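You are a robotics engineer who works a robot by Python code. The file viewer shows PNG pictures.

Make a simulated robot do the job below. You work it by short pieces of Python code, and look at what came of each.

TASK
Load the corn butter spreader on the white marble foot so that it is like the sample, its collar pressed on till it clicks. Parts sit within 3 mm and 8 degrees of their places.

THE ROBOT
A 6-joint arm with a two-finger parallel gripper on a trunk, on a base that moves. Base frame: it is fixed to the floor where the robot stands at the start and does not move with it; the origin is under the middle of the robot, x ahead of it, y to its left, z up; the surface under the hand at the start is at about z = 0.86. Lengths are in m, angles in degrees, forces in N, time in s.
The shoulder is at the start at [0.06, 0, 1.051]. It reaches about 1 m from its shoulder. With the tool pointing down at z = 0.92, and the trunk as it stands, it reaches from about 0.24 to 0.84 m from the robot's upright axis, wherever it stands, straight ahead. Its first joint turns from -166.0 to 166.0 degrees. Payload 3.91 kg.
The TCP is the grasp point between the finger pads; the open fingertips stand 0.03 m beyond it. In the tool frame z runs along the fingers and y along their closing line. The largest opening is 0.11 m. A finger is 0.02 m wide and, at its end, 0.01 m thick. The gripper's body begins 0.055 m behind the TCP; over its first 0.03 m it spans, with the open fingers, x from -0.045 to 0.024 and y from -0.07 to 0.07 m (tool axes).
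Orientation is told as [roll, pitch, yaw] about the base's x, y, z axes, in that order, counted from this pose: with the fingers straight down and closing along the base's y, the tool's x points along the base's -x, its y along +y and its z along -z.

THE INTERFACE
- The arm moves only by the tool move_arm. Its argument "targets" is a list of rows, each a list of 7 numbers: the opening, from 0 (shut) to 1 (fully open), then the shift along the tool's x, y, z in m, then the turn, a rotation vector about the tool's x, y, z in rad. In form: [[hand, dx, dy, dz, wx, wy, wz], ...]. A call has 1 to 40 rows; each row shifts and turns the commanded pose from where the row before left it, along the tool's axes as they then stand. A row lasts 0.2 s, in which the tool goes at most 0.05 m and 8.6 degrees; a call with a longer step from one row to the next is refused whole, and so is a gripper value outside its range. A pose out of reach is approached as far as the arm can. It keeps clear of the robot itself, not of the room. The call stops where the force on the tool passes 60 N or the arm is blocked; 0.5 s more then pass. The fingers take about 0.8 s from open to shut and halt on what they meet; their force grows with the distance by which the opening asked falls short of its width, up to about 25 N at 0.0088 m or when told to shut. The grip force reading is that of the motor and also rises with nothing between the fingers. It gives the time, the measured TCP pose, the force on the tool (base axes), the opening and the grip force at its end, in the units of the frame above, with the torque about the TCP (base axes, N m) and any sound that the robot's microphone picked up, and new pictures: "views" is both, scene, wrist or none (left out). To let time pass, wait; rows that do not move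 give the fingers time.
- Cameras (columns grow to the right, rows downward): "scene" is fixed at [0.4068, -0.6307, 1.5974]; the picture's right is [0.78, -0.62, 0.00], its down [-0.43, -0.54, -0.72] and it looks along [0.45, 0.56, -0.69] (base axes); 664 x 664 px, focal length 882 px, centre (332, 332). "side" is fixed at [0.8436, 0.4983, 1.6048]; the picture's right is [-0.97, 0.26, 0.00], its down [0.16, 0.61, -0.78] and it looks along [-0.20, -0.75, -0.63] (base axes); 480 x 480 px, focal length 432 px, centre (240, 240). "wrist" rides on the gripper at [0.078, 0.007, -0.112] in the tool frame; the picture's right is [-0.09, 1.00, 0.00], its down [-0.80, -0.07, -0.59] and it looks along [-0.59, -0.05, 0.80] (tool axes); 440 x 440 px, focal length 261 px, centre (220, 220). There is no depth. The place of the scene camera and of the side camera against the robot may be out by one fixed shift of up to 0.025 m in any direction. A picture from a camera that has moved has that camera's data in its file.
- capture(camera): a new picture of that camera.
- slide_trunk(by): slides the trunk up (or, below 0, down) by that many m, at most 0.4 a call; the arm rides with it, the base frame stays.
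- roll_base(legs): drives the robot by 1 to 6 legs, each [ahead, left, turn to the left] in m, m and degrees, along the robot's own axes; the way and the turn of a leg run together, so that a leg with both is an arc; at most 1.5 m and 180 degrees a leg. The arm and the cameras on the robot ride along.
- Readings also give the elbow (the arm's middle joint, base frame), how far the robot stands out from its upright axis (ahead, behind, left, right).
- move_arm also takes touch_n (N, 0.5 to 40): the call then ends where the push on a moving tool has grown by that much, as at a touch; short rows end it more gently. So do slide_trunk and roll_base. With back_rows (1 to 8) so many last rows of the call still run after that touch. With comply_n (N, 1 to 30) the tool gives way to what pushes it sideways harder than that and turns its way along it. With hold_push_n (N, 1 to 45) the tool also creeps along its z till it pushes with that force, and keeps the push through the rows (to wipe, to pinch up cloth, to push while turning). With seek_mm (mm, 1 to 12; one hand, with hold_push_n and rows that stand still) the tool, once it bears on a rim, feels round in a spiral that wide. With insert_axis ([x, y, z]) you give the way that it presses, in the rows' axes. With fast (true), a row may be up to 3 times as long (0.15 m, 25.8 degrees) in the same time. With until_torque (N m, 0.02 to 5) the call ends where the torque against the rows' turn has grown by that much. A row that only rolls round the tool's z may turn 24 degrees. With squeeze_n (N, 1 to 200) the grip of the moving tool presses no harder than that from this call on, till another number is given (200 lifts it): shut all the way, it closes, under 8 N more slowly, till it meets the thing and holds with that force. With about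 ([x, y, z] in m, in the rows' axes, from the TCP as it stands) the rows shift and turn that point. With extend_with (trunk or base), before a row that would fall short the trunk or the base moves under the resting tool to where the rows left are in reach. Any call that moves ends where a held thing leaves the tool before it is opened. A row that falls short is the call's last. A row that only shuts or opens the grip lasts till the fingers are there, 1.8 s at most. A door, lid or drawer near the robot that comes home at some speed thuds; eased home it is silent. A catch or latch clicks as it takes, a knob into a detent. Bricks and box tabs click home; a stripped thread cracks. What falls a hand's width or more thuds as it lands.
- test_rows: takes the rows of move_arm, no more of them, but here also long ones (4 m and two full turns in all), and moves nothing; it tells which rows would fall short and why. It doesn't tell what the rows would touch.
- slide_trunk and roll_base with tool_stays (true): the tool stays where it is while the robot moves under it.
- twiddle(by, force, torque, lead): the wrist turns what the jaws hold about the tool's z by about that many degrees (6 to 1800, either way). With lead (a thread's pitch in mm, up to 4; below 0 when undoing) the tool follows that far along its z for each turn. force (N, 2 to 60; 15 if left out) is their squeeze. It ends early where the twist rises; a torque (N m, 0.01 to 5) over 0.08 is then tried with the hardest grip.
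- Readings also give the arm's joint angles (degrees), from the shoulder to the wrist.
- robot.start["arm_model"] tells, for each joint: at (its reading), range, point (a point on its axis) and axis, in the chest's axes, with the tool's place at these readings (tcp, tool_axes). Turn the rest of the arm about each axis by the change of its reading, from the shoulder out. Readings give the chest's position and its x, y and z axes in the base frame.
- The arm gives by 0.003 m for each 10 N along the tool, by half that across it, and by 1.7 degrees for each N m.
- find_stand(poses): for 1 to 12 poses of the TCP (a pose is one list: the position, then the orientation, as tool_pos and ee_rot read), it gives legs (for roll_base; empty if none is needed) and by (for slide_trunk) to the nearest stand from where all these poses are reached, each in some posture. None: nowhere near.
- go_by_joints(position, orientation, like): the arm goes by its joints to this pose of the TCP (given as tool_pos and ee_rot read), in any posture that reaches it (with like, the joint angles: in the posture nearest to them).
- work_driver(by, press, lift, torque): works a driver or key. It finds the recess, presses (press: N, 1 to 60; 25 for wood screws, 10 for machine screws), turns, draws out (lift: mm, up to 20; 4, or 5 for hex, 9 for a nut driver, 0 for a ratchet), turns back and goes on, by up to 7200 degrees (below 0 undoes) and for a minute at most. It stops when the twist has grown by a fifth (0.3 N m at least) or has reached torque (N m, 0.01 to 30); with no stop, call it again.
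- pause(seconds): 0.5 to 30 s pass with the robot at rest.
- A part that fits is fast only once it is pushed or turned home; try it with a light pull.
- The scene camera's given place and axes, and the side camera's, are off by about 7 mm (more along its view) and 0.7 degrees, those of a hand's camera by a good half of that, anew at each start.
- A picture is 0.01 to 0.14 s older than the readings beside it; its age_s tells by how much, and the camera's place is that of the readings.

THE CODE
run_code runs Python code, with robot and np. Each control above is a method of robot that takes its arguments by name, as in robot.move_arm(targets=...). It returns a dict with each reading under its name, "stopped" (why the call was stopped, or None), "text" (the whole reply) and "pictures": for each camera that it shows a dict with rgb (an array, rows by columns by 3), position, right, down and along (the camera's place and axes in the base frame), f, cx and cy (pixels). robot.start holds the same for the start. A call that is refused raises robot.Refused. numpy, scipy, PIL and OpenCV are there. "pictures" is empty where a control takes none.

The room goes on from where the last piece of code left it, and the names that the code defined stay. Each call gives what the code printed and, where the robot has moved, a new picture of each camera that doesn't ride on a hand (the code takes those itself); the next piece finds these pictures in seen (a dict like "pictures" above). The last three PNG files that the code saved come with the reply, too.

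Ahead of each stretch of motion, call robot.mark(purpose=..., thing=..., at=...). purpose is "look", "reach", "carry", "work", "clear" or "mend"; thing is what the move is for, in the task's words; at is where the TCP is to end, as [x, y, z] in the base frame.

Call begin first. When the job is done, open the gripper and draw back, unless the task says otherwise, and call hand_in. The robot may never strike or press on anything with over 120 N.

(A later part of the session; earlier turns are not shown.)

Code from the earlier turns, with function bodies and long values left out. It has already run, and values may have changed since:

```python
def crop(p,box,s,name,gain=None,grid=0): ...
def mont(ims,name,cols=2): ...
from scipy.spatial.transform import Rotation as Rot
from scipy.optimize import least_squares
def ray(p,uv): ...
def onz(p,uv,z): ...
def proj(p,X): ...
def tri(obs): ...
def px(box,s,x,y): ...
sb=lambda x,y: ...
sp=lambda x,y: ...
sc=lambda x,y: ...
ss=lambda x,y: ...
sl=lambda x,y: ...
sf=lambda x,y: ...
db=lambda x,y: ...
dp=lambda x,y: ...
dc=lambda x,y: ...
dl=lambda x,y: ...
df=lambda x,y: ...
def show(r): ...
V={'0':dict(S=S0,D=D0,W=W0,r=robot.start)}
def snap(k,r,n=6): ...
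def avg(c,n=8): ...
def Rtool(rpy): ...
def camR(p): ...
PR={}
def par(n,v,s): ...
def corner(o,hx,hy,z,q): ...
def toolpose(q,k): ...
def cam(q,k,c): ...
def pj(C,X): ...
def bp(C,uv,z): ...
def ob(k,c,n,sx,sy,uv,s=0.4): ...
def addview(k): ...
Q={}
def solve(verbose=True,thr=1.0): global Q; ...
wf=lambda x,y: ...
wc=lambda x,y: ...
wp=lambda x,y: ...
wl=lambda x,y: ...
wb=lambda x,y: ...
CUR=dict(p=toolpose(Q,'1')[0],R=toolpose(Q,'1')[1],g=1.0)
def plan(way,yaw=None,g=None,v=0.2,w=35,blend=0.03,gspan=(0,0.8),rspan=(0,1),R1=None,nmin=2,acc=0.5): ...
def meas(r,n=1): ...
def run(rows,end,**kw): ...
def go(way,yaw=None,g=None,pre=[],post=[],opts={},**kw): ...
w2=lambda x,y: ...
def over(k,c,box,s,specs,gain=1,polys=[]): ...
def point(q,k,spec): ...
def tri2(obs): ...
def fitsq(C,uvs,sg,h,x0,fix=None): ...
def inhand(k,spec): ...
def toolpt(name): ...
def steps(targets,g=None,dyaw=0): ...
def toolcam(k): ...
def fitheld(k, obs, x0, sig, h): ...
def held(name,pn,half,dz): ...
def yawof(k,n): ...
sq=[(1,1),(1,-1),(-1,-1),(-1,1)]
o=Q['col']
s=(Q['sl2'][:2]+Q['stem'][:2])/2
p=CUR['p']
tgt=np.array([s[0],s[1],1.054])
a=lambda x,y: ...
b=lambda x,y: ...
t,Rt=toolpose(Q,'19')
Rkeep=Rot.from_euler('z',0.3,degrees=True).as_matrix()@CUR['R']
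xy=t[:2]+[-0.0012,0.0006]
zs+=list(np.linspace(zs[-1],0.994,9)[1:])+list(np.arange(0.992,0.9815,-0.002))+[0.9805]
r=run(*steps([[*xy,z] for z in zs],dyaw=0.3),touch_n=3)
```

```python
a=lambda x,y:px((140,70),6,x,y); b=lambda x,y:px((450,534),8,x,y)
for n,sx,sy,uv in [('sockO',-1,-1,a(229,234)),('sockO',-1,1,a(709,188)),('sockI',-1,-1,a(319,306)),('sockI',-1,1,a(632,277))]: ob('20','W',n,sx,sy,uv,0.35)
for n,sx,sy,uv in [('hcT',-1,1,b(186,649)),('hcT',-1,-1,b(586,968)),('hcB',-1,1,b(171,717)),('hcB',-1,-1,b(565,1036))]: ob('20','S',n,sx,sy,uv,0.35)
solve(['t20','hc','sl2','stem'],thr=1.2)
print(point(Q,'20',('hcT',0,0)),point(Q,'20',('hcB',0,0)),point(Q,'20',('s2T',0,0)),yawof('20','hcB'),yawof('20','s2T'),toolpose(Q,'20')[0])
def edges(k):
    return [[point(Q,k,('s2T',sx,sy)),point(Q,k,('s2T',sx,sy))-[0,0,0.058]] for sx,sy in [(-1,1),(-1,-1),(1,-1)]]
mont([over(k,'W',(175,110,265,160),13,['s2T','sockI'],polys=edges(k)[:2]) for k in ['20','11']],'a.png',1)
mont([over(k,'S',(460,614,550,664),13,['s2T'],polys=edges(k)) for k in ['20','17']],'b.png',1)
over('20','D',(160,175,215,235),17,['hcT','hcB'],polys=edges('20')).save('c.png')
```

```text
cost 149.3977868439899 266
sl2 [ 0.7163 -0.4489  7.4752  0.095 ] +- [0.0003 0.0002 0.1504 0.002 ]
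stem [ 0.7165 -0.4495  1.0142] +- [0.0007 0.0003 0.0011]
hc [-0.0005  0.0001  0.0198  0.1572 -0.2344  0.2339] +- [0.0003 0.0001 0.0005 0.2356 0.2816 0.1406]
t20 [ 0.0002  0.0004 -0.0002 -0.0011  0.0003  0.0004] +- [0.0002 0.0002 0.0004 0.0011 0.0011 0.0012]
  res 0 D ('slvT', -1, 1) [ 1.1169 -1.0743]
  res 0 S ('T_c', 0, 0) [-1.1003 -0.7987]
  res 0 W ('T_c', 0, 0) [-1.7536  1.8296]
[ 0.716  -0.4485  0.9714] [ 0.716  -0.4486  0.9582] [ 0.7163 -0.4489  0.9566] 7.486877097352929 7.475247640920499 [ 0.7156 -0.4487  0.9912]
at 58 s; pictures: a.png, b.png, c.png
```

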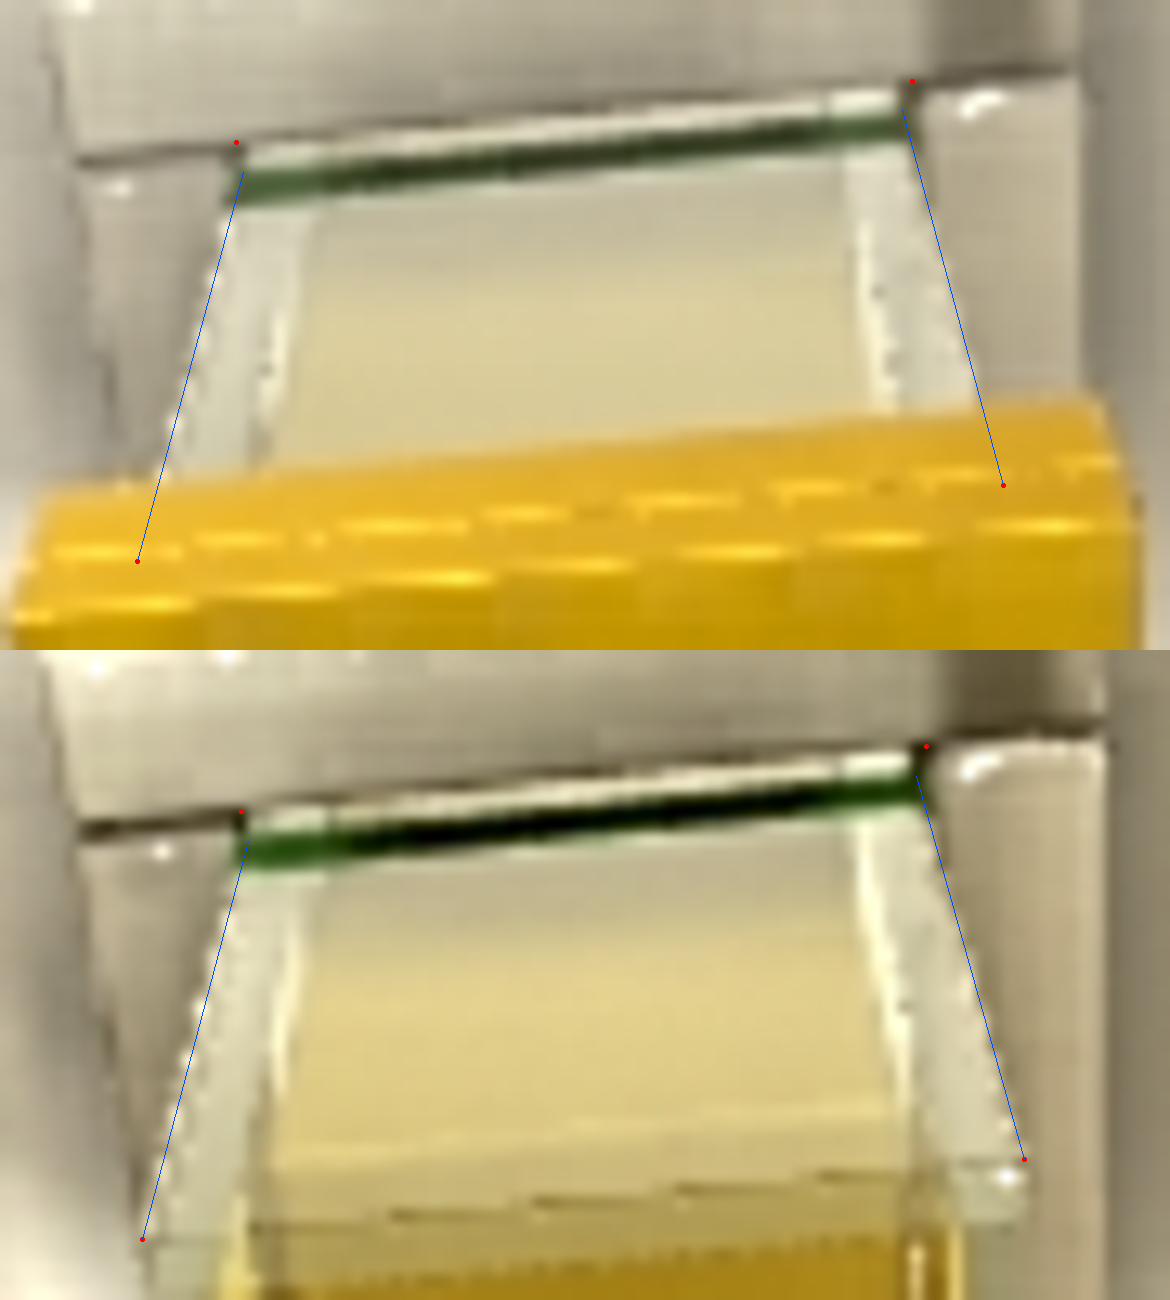

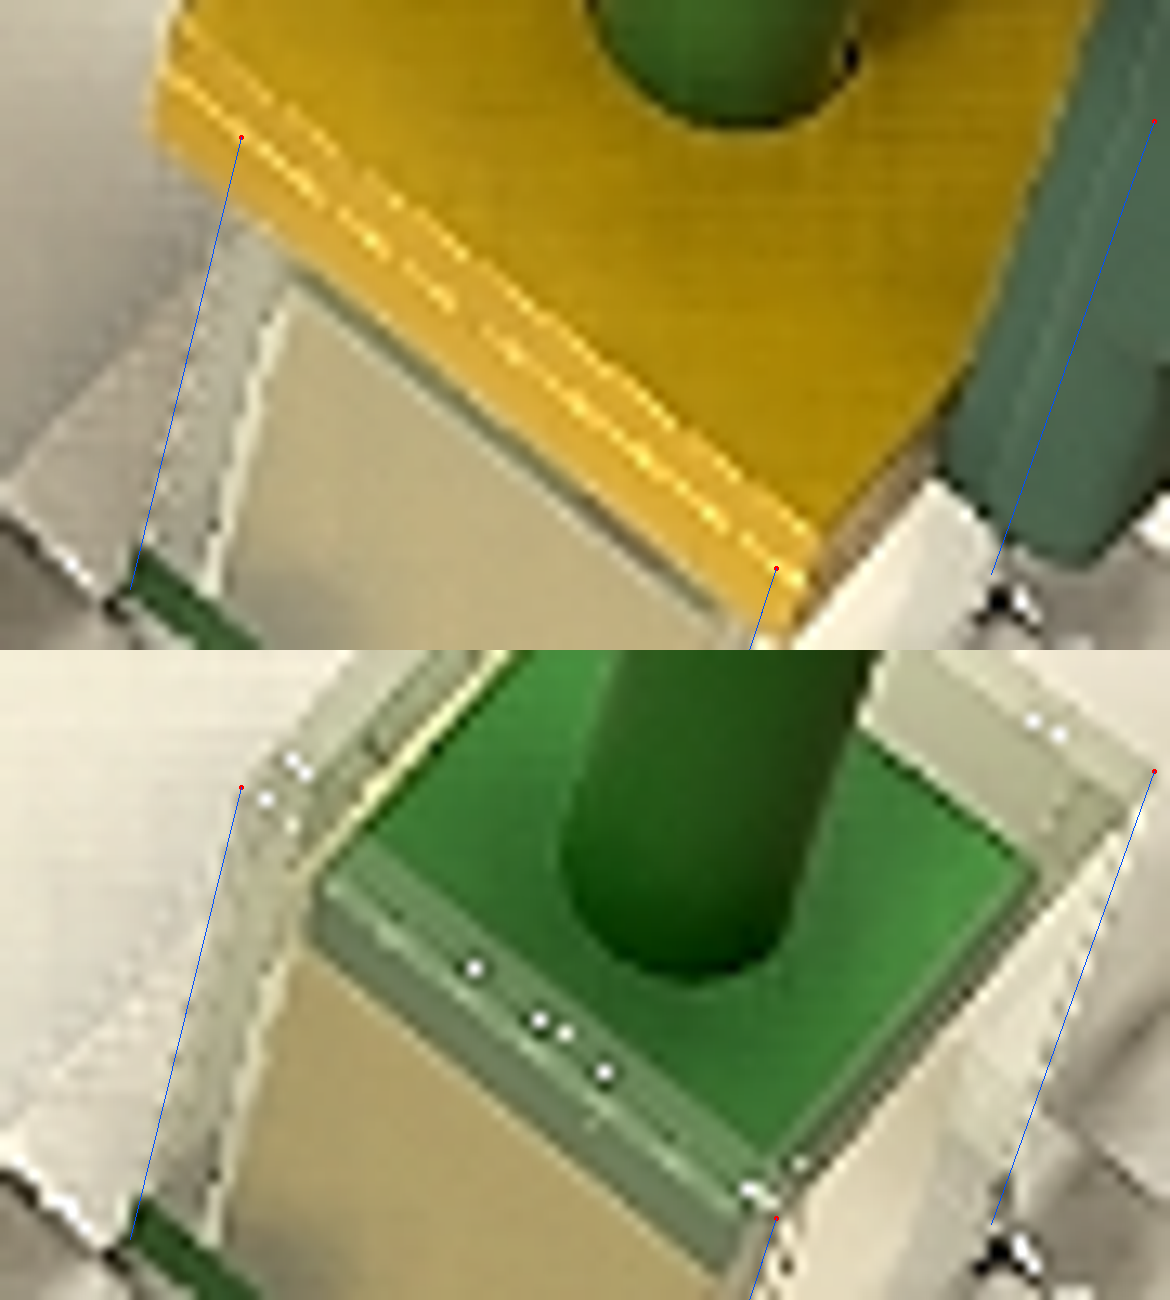

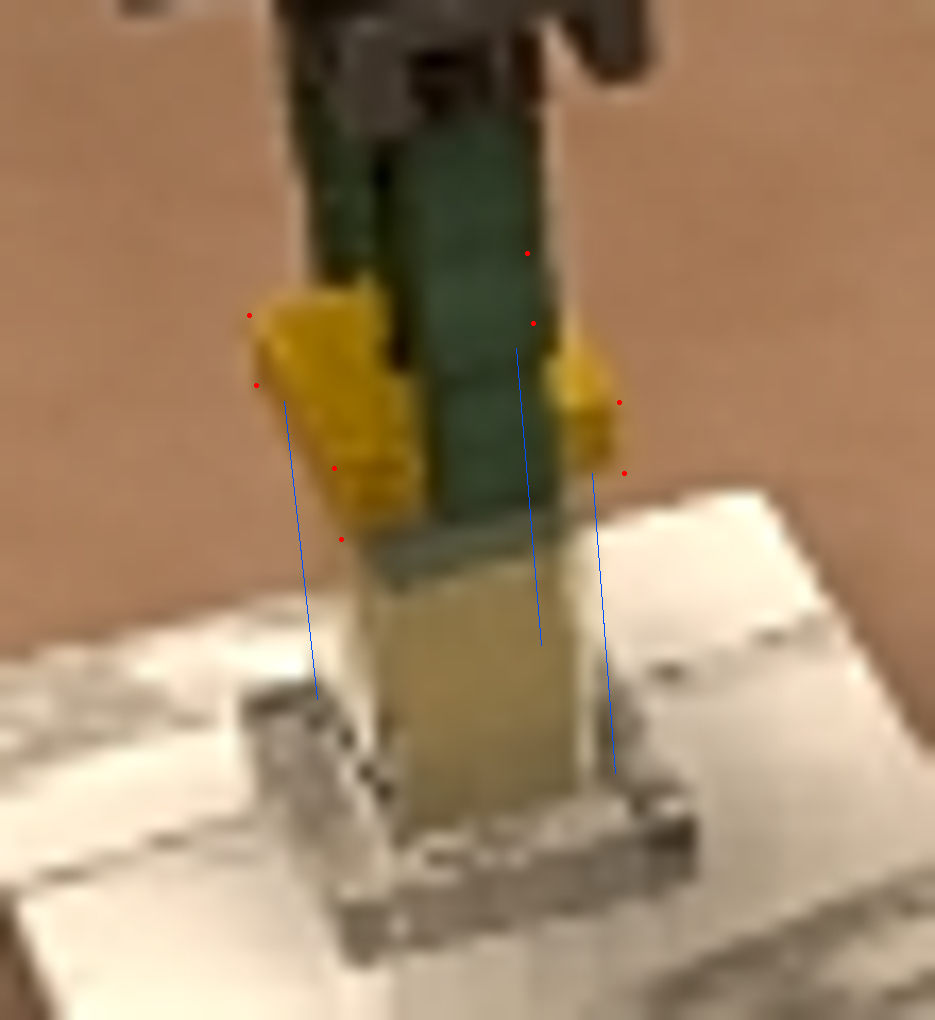

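```python
t,Rt=toolpose(Q,'20'); CUR['p']=t; CUR['R']=Rkeep
xy=t[:2]+[0.0003,-0.0003]
robot.mark(purpose='work',thing='yellow collar, pressed on till it clicks',at=[float(xy[0]),float(xy[1]),0.982])
zs=[t[2]-0.0003]+list(np.arange(t[2]-0.0012,0.978,-0.0012))
r=run(*steps([[*xy,z] for z in zs]),touch_n=10)
v=snap('21',r,16);addview('21');solve(['t21'],thr=3)
over('21','W',(140,70,300,250),6,['s2T','sockI','sockO','hcT']).save('a.png')
over('21','S',(450,534,580,664),8,['s2T','hcT','hcB']).save('b.png')
```

```text
clock: 61.3 | tool_pos: [0.7157, -0.449, 0.9843] | ee_rot: [0.0, 0.1, 7.7] | ft_force: [1.4, 1.0, 1.6] | moment: [0.06, -0.07, 0.0] | gripper_width: 0.0451 | finger_force: 25.1 | joint angles: [-4.1, 27.0, 0.0, 102.7, 0.0, 50.5, -18.6] | joints allow a turn about the tool's z of: [190.0, -150.0] | robot x, y, heading: [0.2821, -0.2973, -14.9] | chest position: [0.2815, -0.2945, 1.0506] | heard: snap | stopped in row 12: the force on the tool changed by as much as was asked; the commanded pose now lies on the row's line, as far along as the tool got
stopped: stopped in row 12: the force on the tool changed by as much as was asked; the commanded pose now lies on the row's line, as far along as the tool got cmd [ 0.7159 -0.449   0.978 ] meas [ 0.7161 -0.449   0.983 ]
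cost 153.71745416661705 266
t21 [ 0.0004  0.     -0.001   0.0002 -0.0009  0.    ] +- [0.0005 0.0005 0.0005 0.0012 0.0012 0.0012]
at 61 s; pictures: scene, side, a.png, b.png
```

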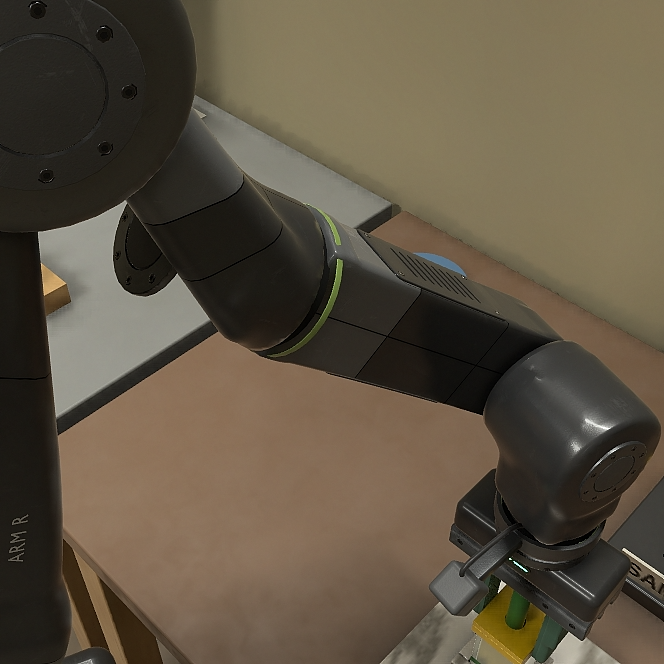

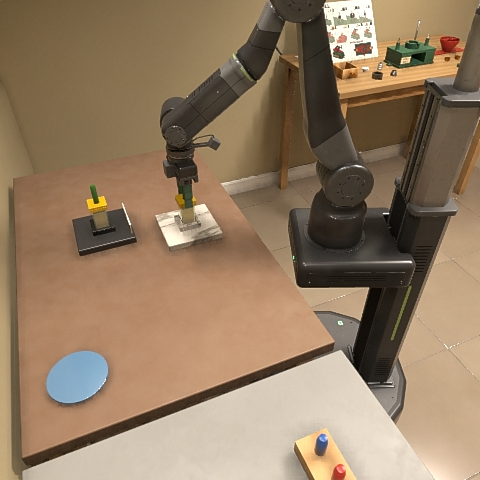

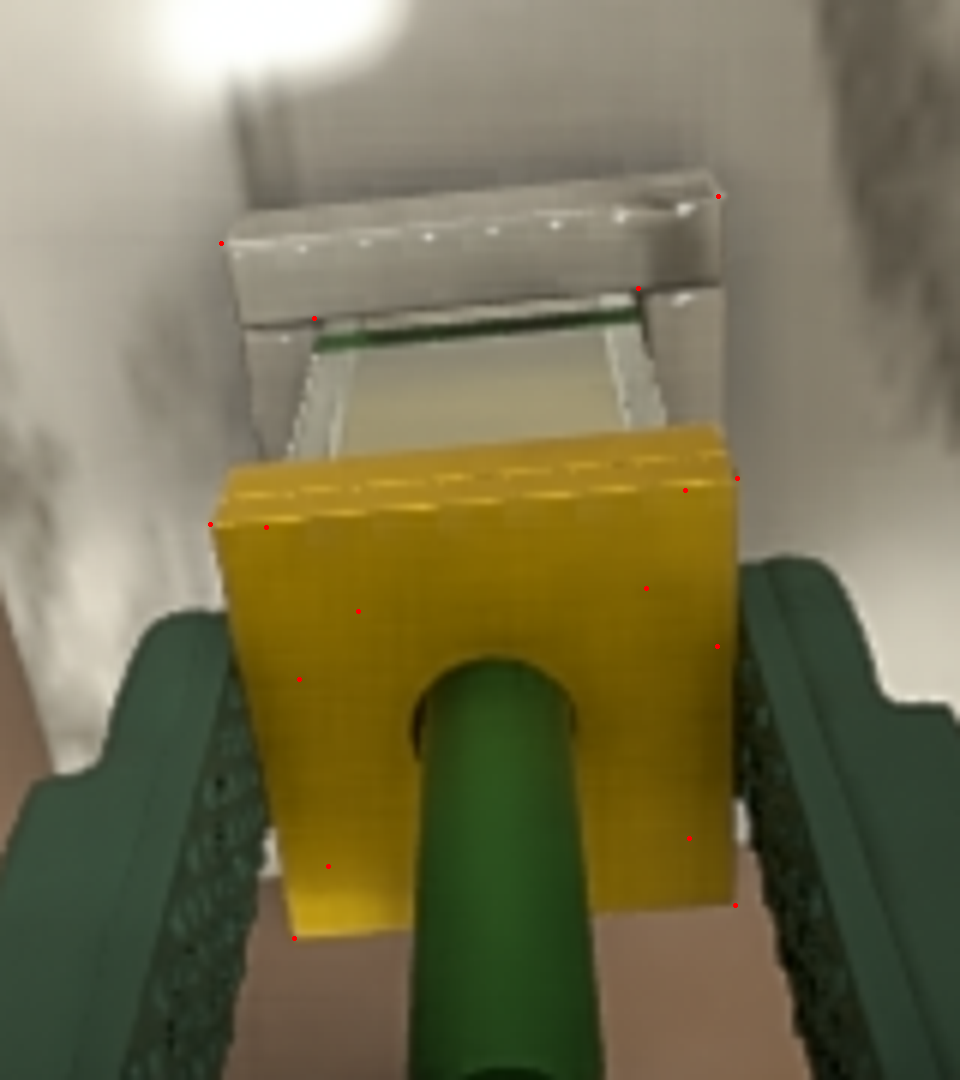

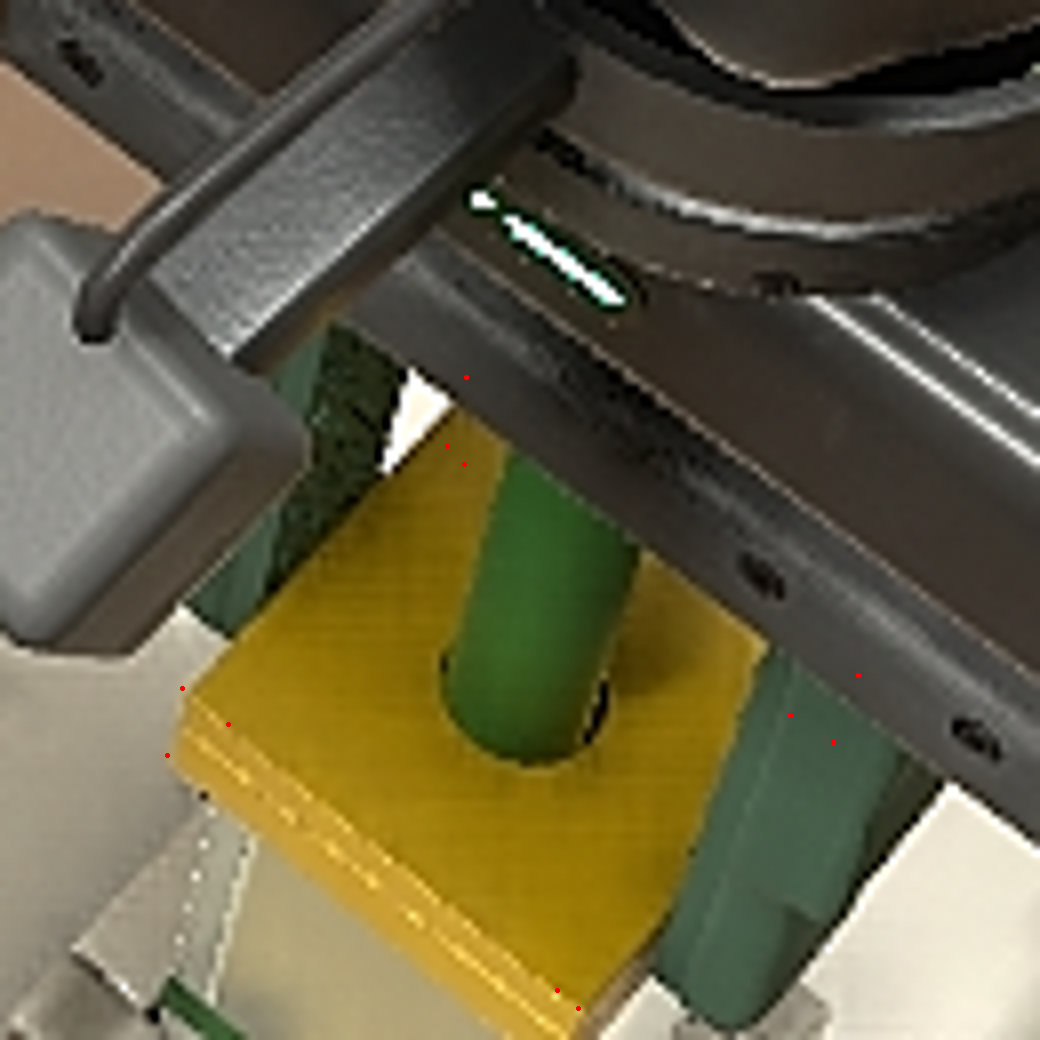

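```python
CUR['R']=Rkeep; p=CUR['p'].copy(); pseat=p.copy()
robot.mark(purpose='work',thing='yellow collar, light pull to check the click',at=[float(p[0]),float(p[1]),float(p[2]+0.003)])
r=run(*steps([p+[0,0,z] for z in [0.001,0.002,0.003]]),touch_n=4)
v=snap('22',r,16)
mont([crop(V[k]['W'],(170,95,270,165),6,None,1) for k in ['21','22']]+[crop(V[k]['S'],(455,614,525,664),8.5,None,1) for k in ['21','22']],'a.png')
```

```text
clock: 62.1 | tool_pos: [0.7148, -0.4488, 0.9864] | ee_rot: [0.0, 0.2, 7.6] | ft_force: [0.4, -0.6, -0.5] | moment: [-0.03, -0.04, 0.01] | gripper_width: 0.0451 | finger_force: 25.0 | joint angles: [-4.3, 26.7, 0.0, 102.6, -0.1, 50.8, -18.5] | joints allow a turn about the tool's z of: [190.0, -150.0] | robot x, y, heading: [0.2821, -0.2973, -14.9] | chest position: [0.2816, -0.2946, 1.0507]
stopped: None cmd [ 0.7161 -0.449   0.986 ] meas [ 0.7153 -0.4485  0.9856]
at 62 s; pictures: scene, side, a.png
```

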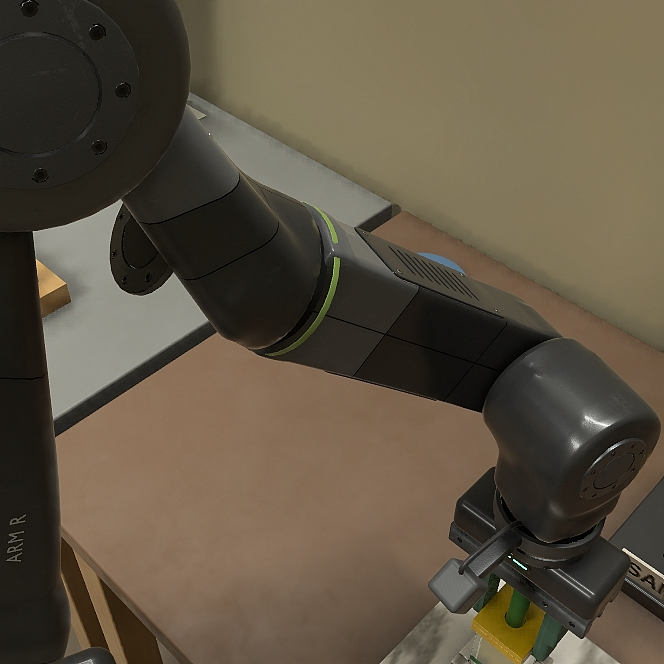

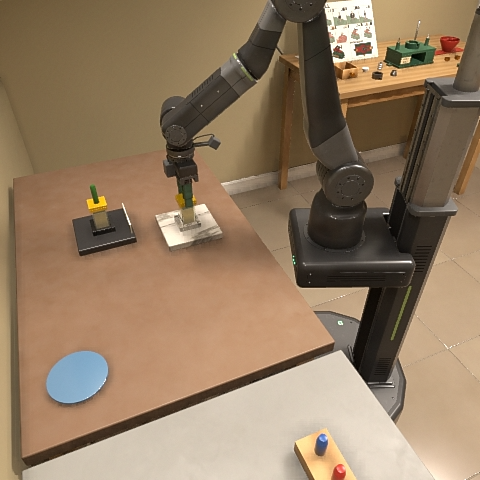

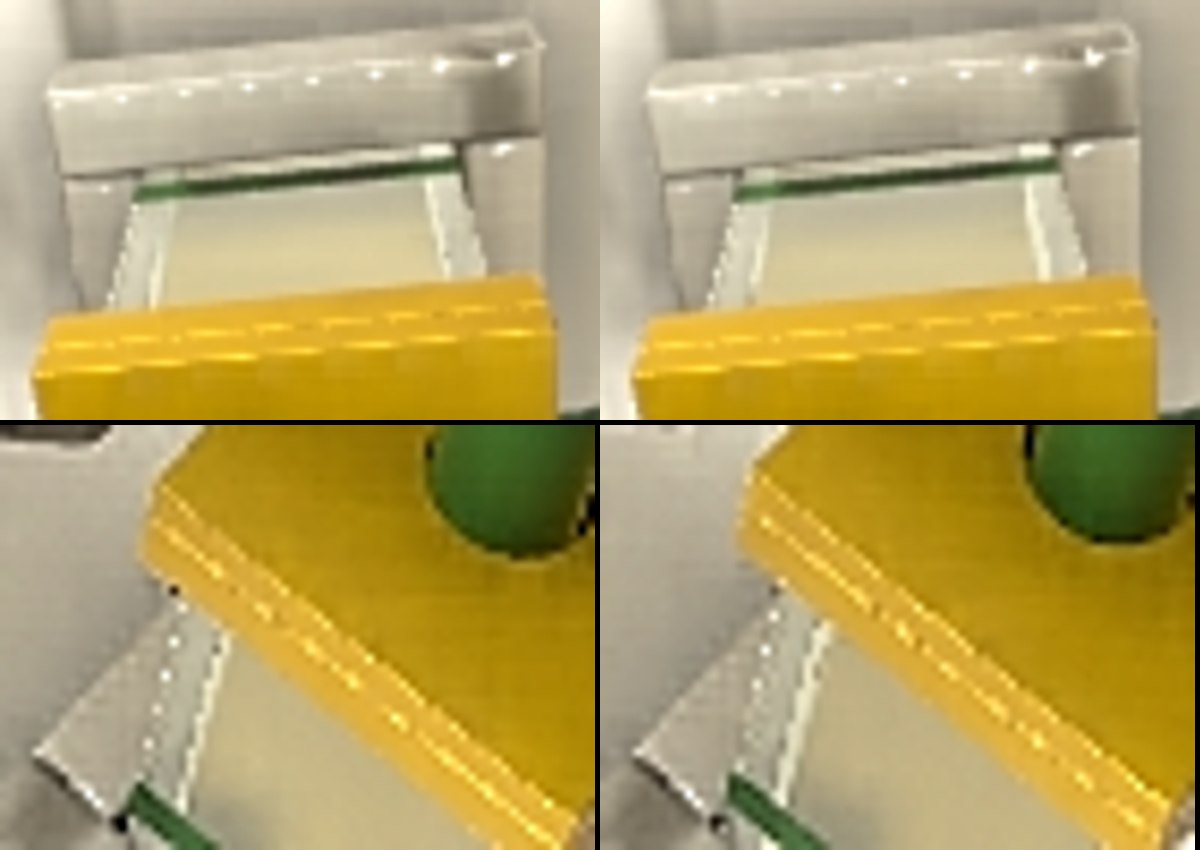

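```python
p=CUR['p'].copy()
robot.mark(purpose='work',thing='yellow collar and sleeve, seated in the foot',at=[float(x) for x in pseat])
r=run(*steps([p-[0,0,z] for z in np.arange(0.0012,0.0075,0.0012)]),touch_n=5)
CUR['R']=Rkeep; p=CUR['p'].copy()
assert p[2]<0.9852
robot.mark(purpose='clear',thing='corn butter spreader',at=[float(p[0]-0.05),float(p[1]+0.03),1.12])
r=run([[0.58,0,0,0,0,0,0]],dict(CUR,g=0.58))
assert r['gripper_width']>0.057
v=snap('23',r,8)
r=go([[p[0],p[1],1.10],[p[0]-0.05,p[1]+0.03,1.12]],blend=0.03,acc=0.4)
v=snap('24',r,16);addview('24');del PR['t21'];solve(['t24'],thr=3)
crop(v['W'],(60,60,360,280),4,'a.png')
crop(v['S'],(450,554,580,664),8,'b.png',1)
V['24']['D']=avg('side',8)
crop(V['24']['D'],(70,175,230,255),8,'c.png',1)
```

```text
clock: 63.7 | tool_pos: [0.7166, -0.4481, 0.9833] | ee_rot: [-0.1, 0.2, 7.7] | ft_force: [0.2, 0.0, 2.3] | moment: [-0.04, -0.05, 0.01] | gripper_width: 0.0451 | finger_force: 24.6 | joint angles: [-4.3, 27.0, 0.0, 102.7, -0.2, 50.5, -18.4] | joints allow a turn about the tool's z of: [190.0, -150.0] | robot x, y, heading: [0.2821, -0.2973, -14.9] | chest position: [0.2815, -0.2946, 1.0507] | stopped in row 5: the force on the tool changed by as much as was asked; the commanded pose now lies on the row's line, as far along as the tool got
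stopped: stopped in row 5: the force on the tool changed by as much as was asked; the commanded pose now lies on the row's line, as far along as the tool got cmd [ 0.7161 -0.449   0.9788] meas [ 0.7163 -0.4488  0.9835]
clock: 64.4 | tool_pos: [0.7165, -0.4485, 0.9833] | ee_rot: [0.0, 0.3, 7.7] | ft_force: [0.0, 0.5, -0.1] | mean force: [0.54, 0.04, 0.9] | moment: [0.0, -0.05, -0.01] | gripper_width: 0.0641 | finger_force: 0.1 | joint angles: [-4.2, 27.0, 0.0, 102.7, -0.2, 50.5, -18.5] | joints allow a turn about the tool's z of: [190.0, -150.0] | robot x, y, heading: [0.2821, -0.2973, -14.9] | chest position: [0.2815, -0.2946, 1.0507]
stopped: None cmd [ 0.7163 -0.4488  0.9835] meas [ 0.7161 -0.4492  0.9834]
clock: 66.4 | tool_pos: [0.6659, -0.4184, 1.1219] | ee_rot: [-0.1, 0.3, 7.7] | ft_force: [-0.7, 0.4, -0.8] | moment: [0.01, 0.02, 0.02] | gripper_width: 0.0641 | finger_force: 0.1 | joint angles: [-7.7, 8.0, 0.0, 99.9, -0.1, 72.3, -15.1] | joints allow a turn about the tool's z of: [180.0, -150.0] | robot x, y, heading: [0.2821, -0.2973, -14.9] | chest position: [0.281, -0.2945, 1.0507]
stopped: None cmd [ 0.6663 -0.4188  1.12  ] meas [ 0.6656 -0.4184  1.1217]
cost 150.2496831661406 266
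t24 [-0.0002  0.     -0.0002 -0.     -0.0012  0.001 ] +- [0.0005 0.0005 0.0005 0.0012 0.0012 0.0012]
at 66 s; pictures: scene, side, a.png, b.png, c.png
```

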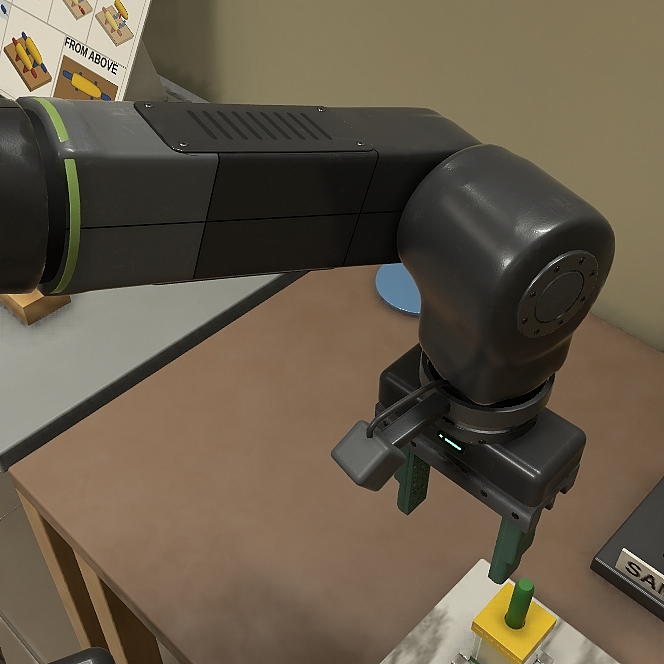

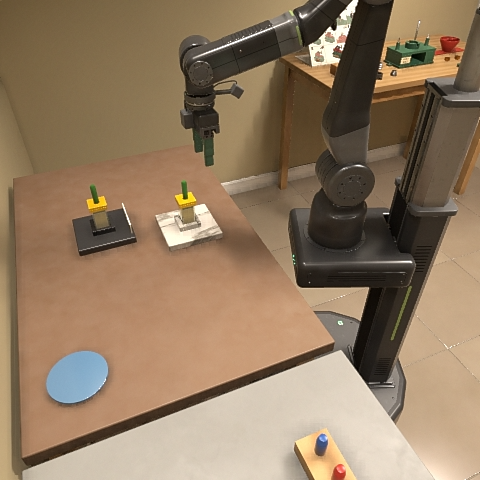

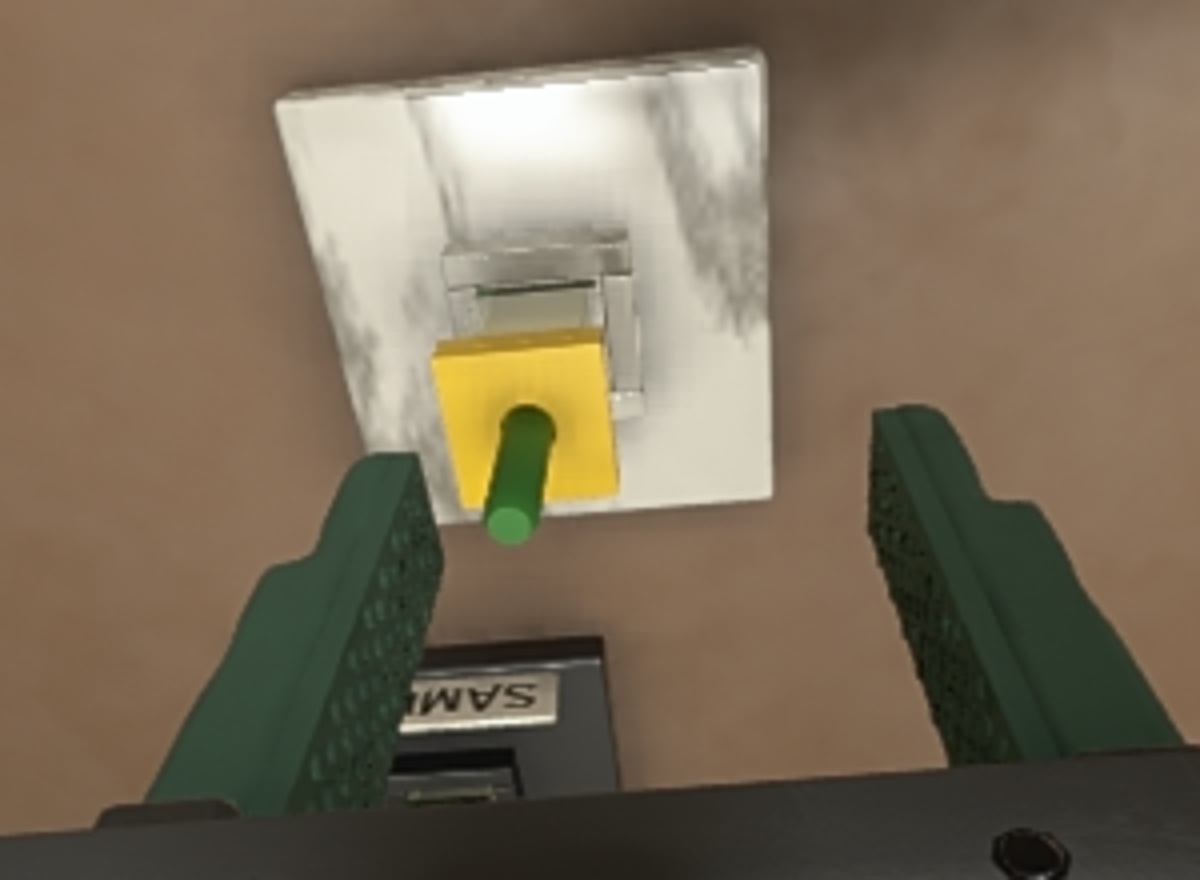

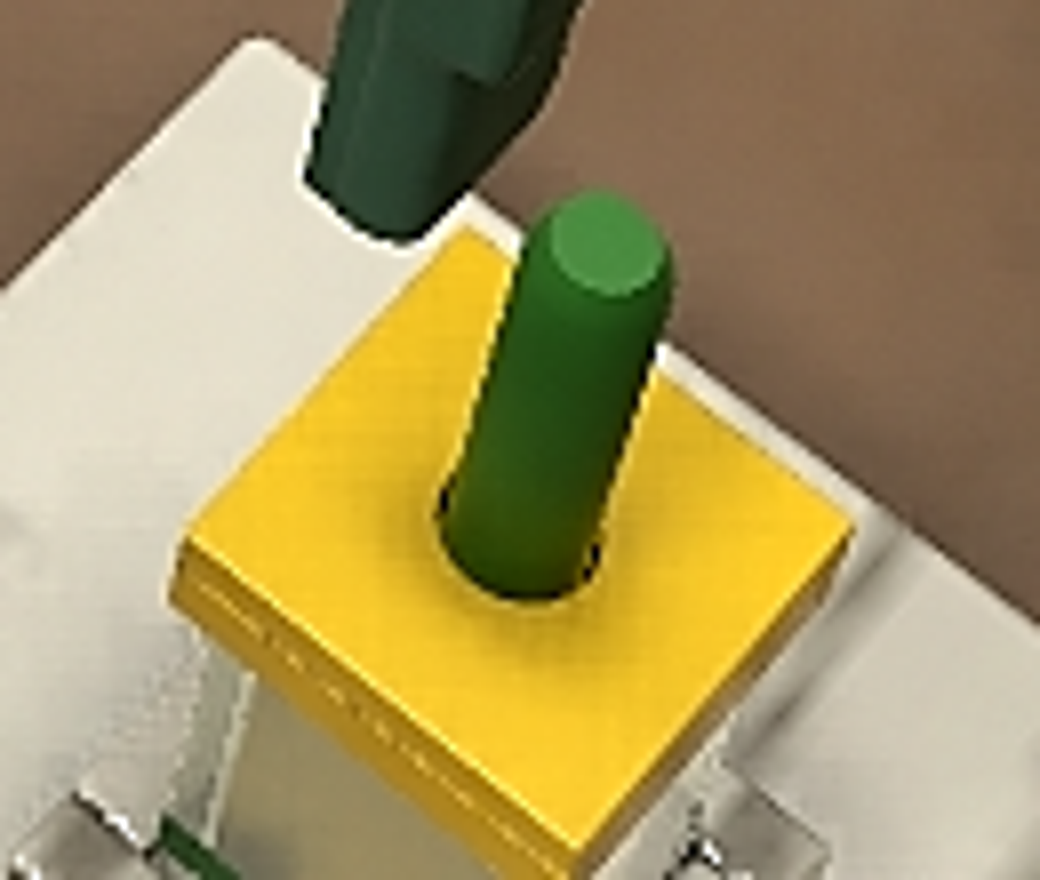

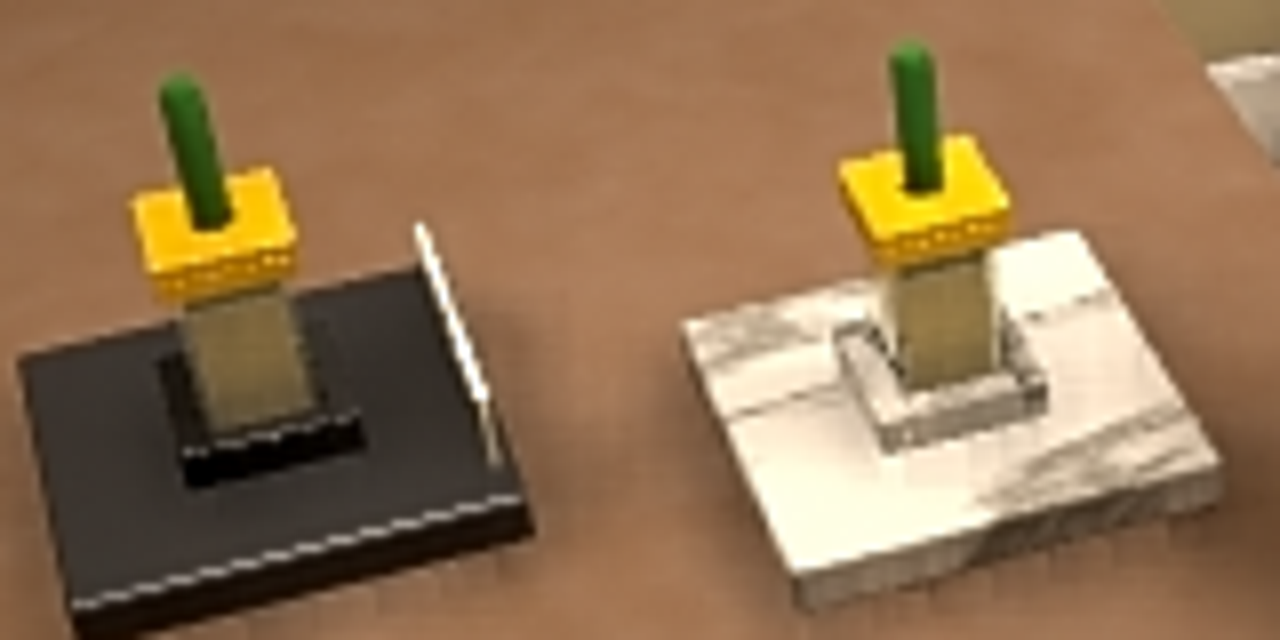

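```python
CS,CW,CD=[cam(Q,'24',c) for c in 'SWD']
b=lambda x,y:px((450,554),8,x,y); w=lambda x,y:px((60,60),4,x,y); d=lambda x,y:px((70,175),8,x,y)
cs=np.array([tri2([(CS,b(*s)),(CW,w(*u)),(CD,d(*e))])[0] for s,u,e in [((184,535),(603,343),(1014,207)),((467,222),(620,493),(876,243)),((858,527),(464,508),(836,162)),((580,858),(431,358),(972,132))]])
print(cs,'centre',cs.mean(0),'foot',Q['foot'][:3]); e=cs[1]+cs[2]-cs[0]-cs[3]; print('yaw',np.degrees(np.arctan2(e[1],e[0])))
print('stem',tri2([(CS,b(607,243)),(CW,w(510,525)),(CD,d(912,52))])[0])
zs=Q['table'][0]+Q['foot'][5]; a=lambda x,y:px((70,175),12,x,y)
c=[bp(CD,a(*u),zs) for u in [(24,538),(790,743)]]; c0=(c[0]+c[1])/2
print('sample collar',fitsq(CD,[a(195,297),a(408,252),a(447,368),a(226,415)],[(1,-1),(-1,-1),(-1,1),(1,1)],0.0228,[*c0[:2],0.96,7],[(1,c0[1],2000)])[0])
print('sample stem z',least_squares(lambda z:pj(CD,[c0[0],c0[1],z[0]])-d(180,86),[1.0]).x)
```

```text
[[ 0.6912 -0.4292  0.9627]
 [ 0.7367 -0.423   0.962 ]
 [ 0.7419 -0.4688  0.9632]
 [ 0.6967 -0.4747  0.9634]] centre [ 0.7166 -0.4489  0.9628] foot [ 0.7161 -0.4489  7.3264]
yaw 7.598754253710663
stem [ 0.7167 -0.4488  1.0152]
sample collar [ 0.9435 -0.4909  0.9641  7.547 ]
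sample stem z [1.0158]
at 66 s; pictures: none, as the robot has not moved
```

Request:
hand_in()

```text
Handed in.
```

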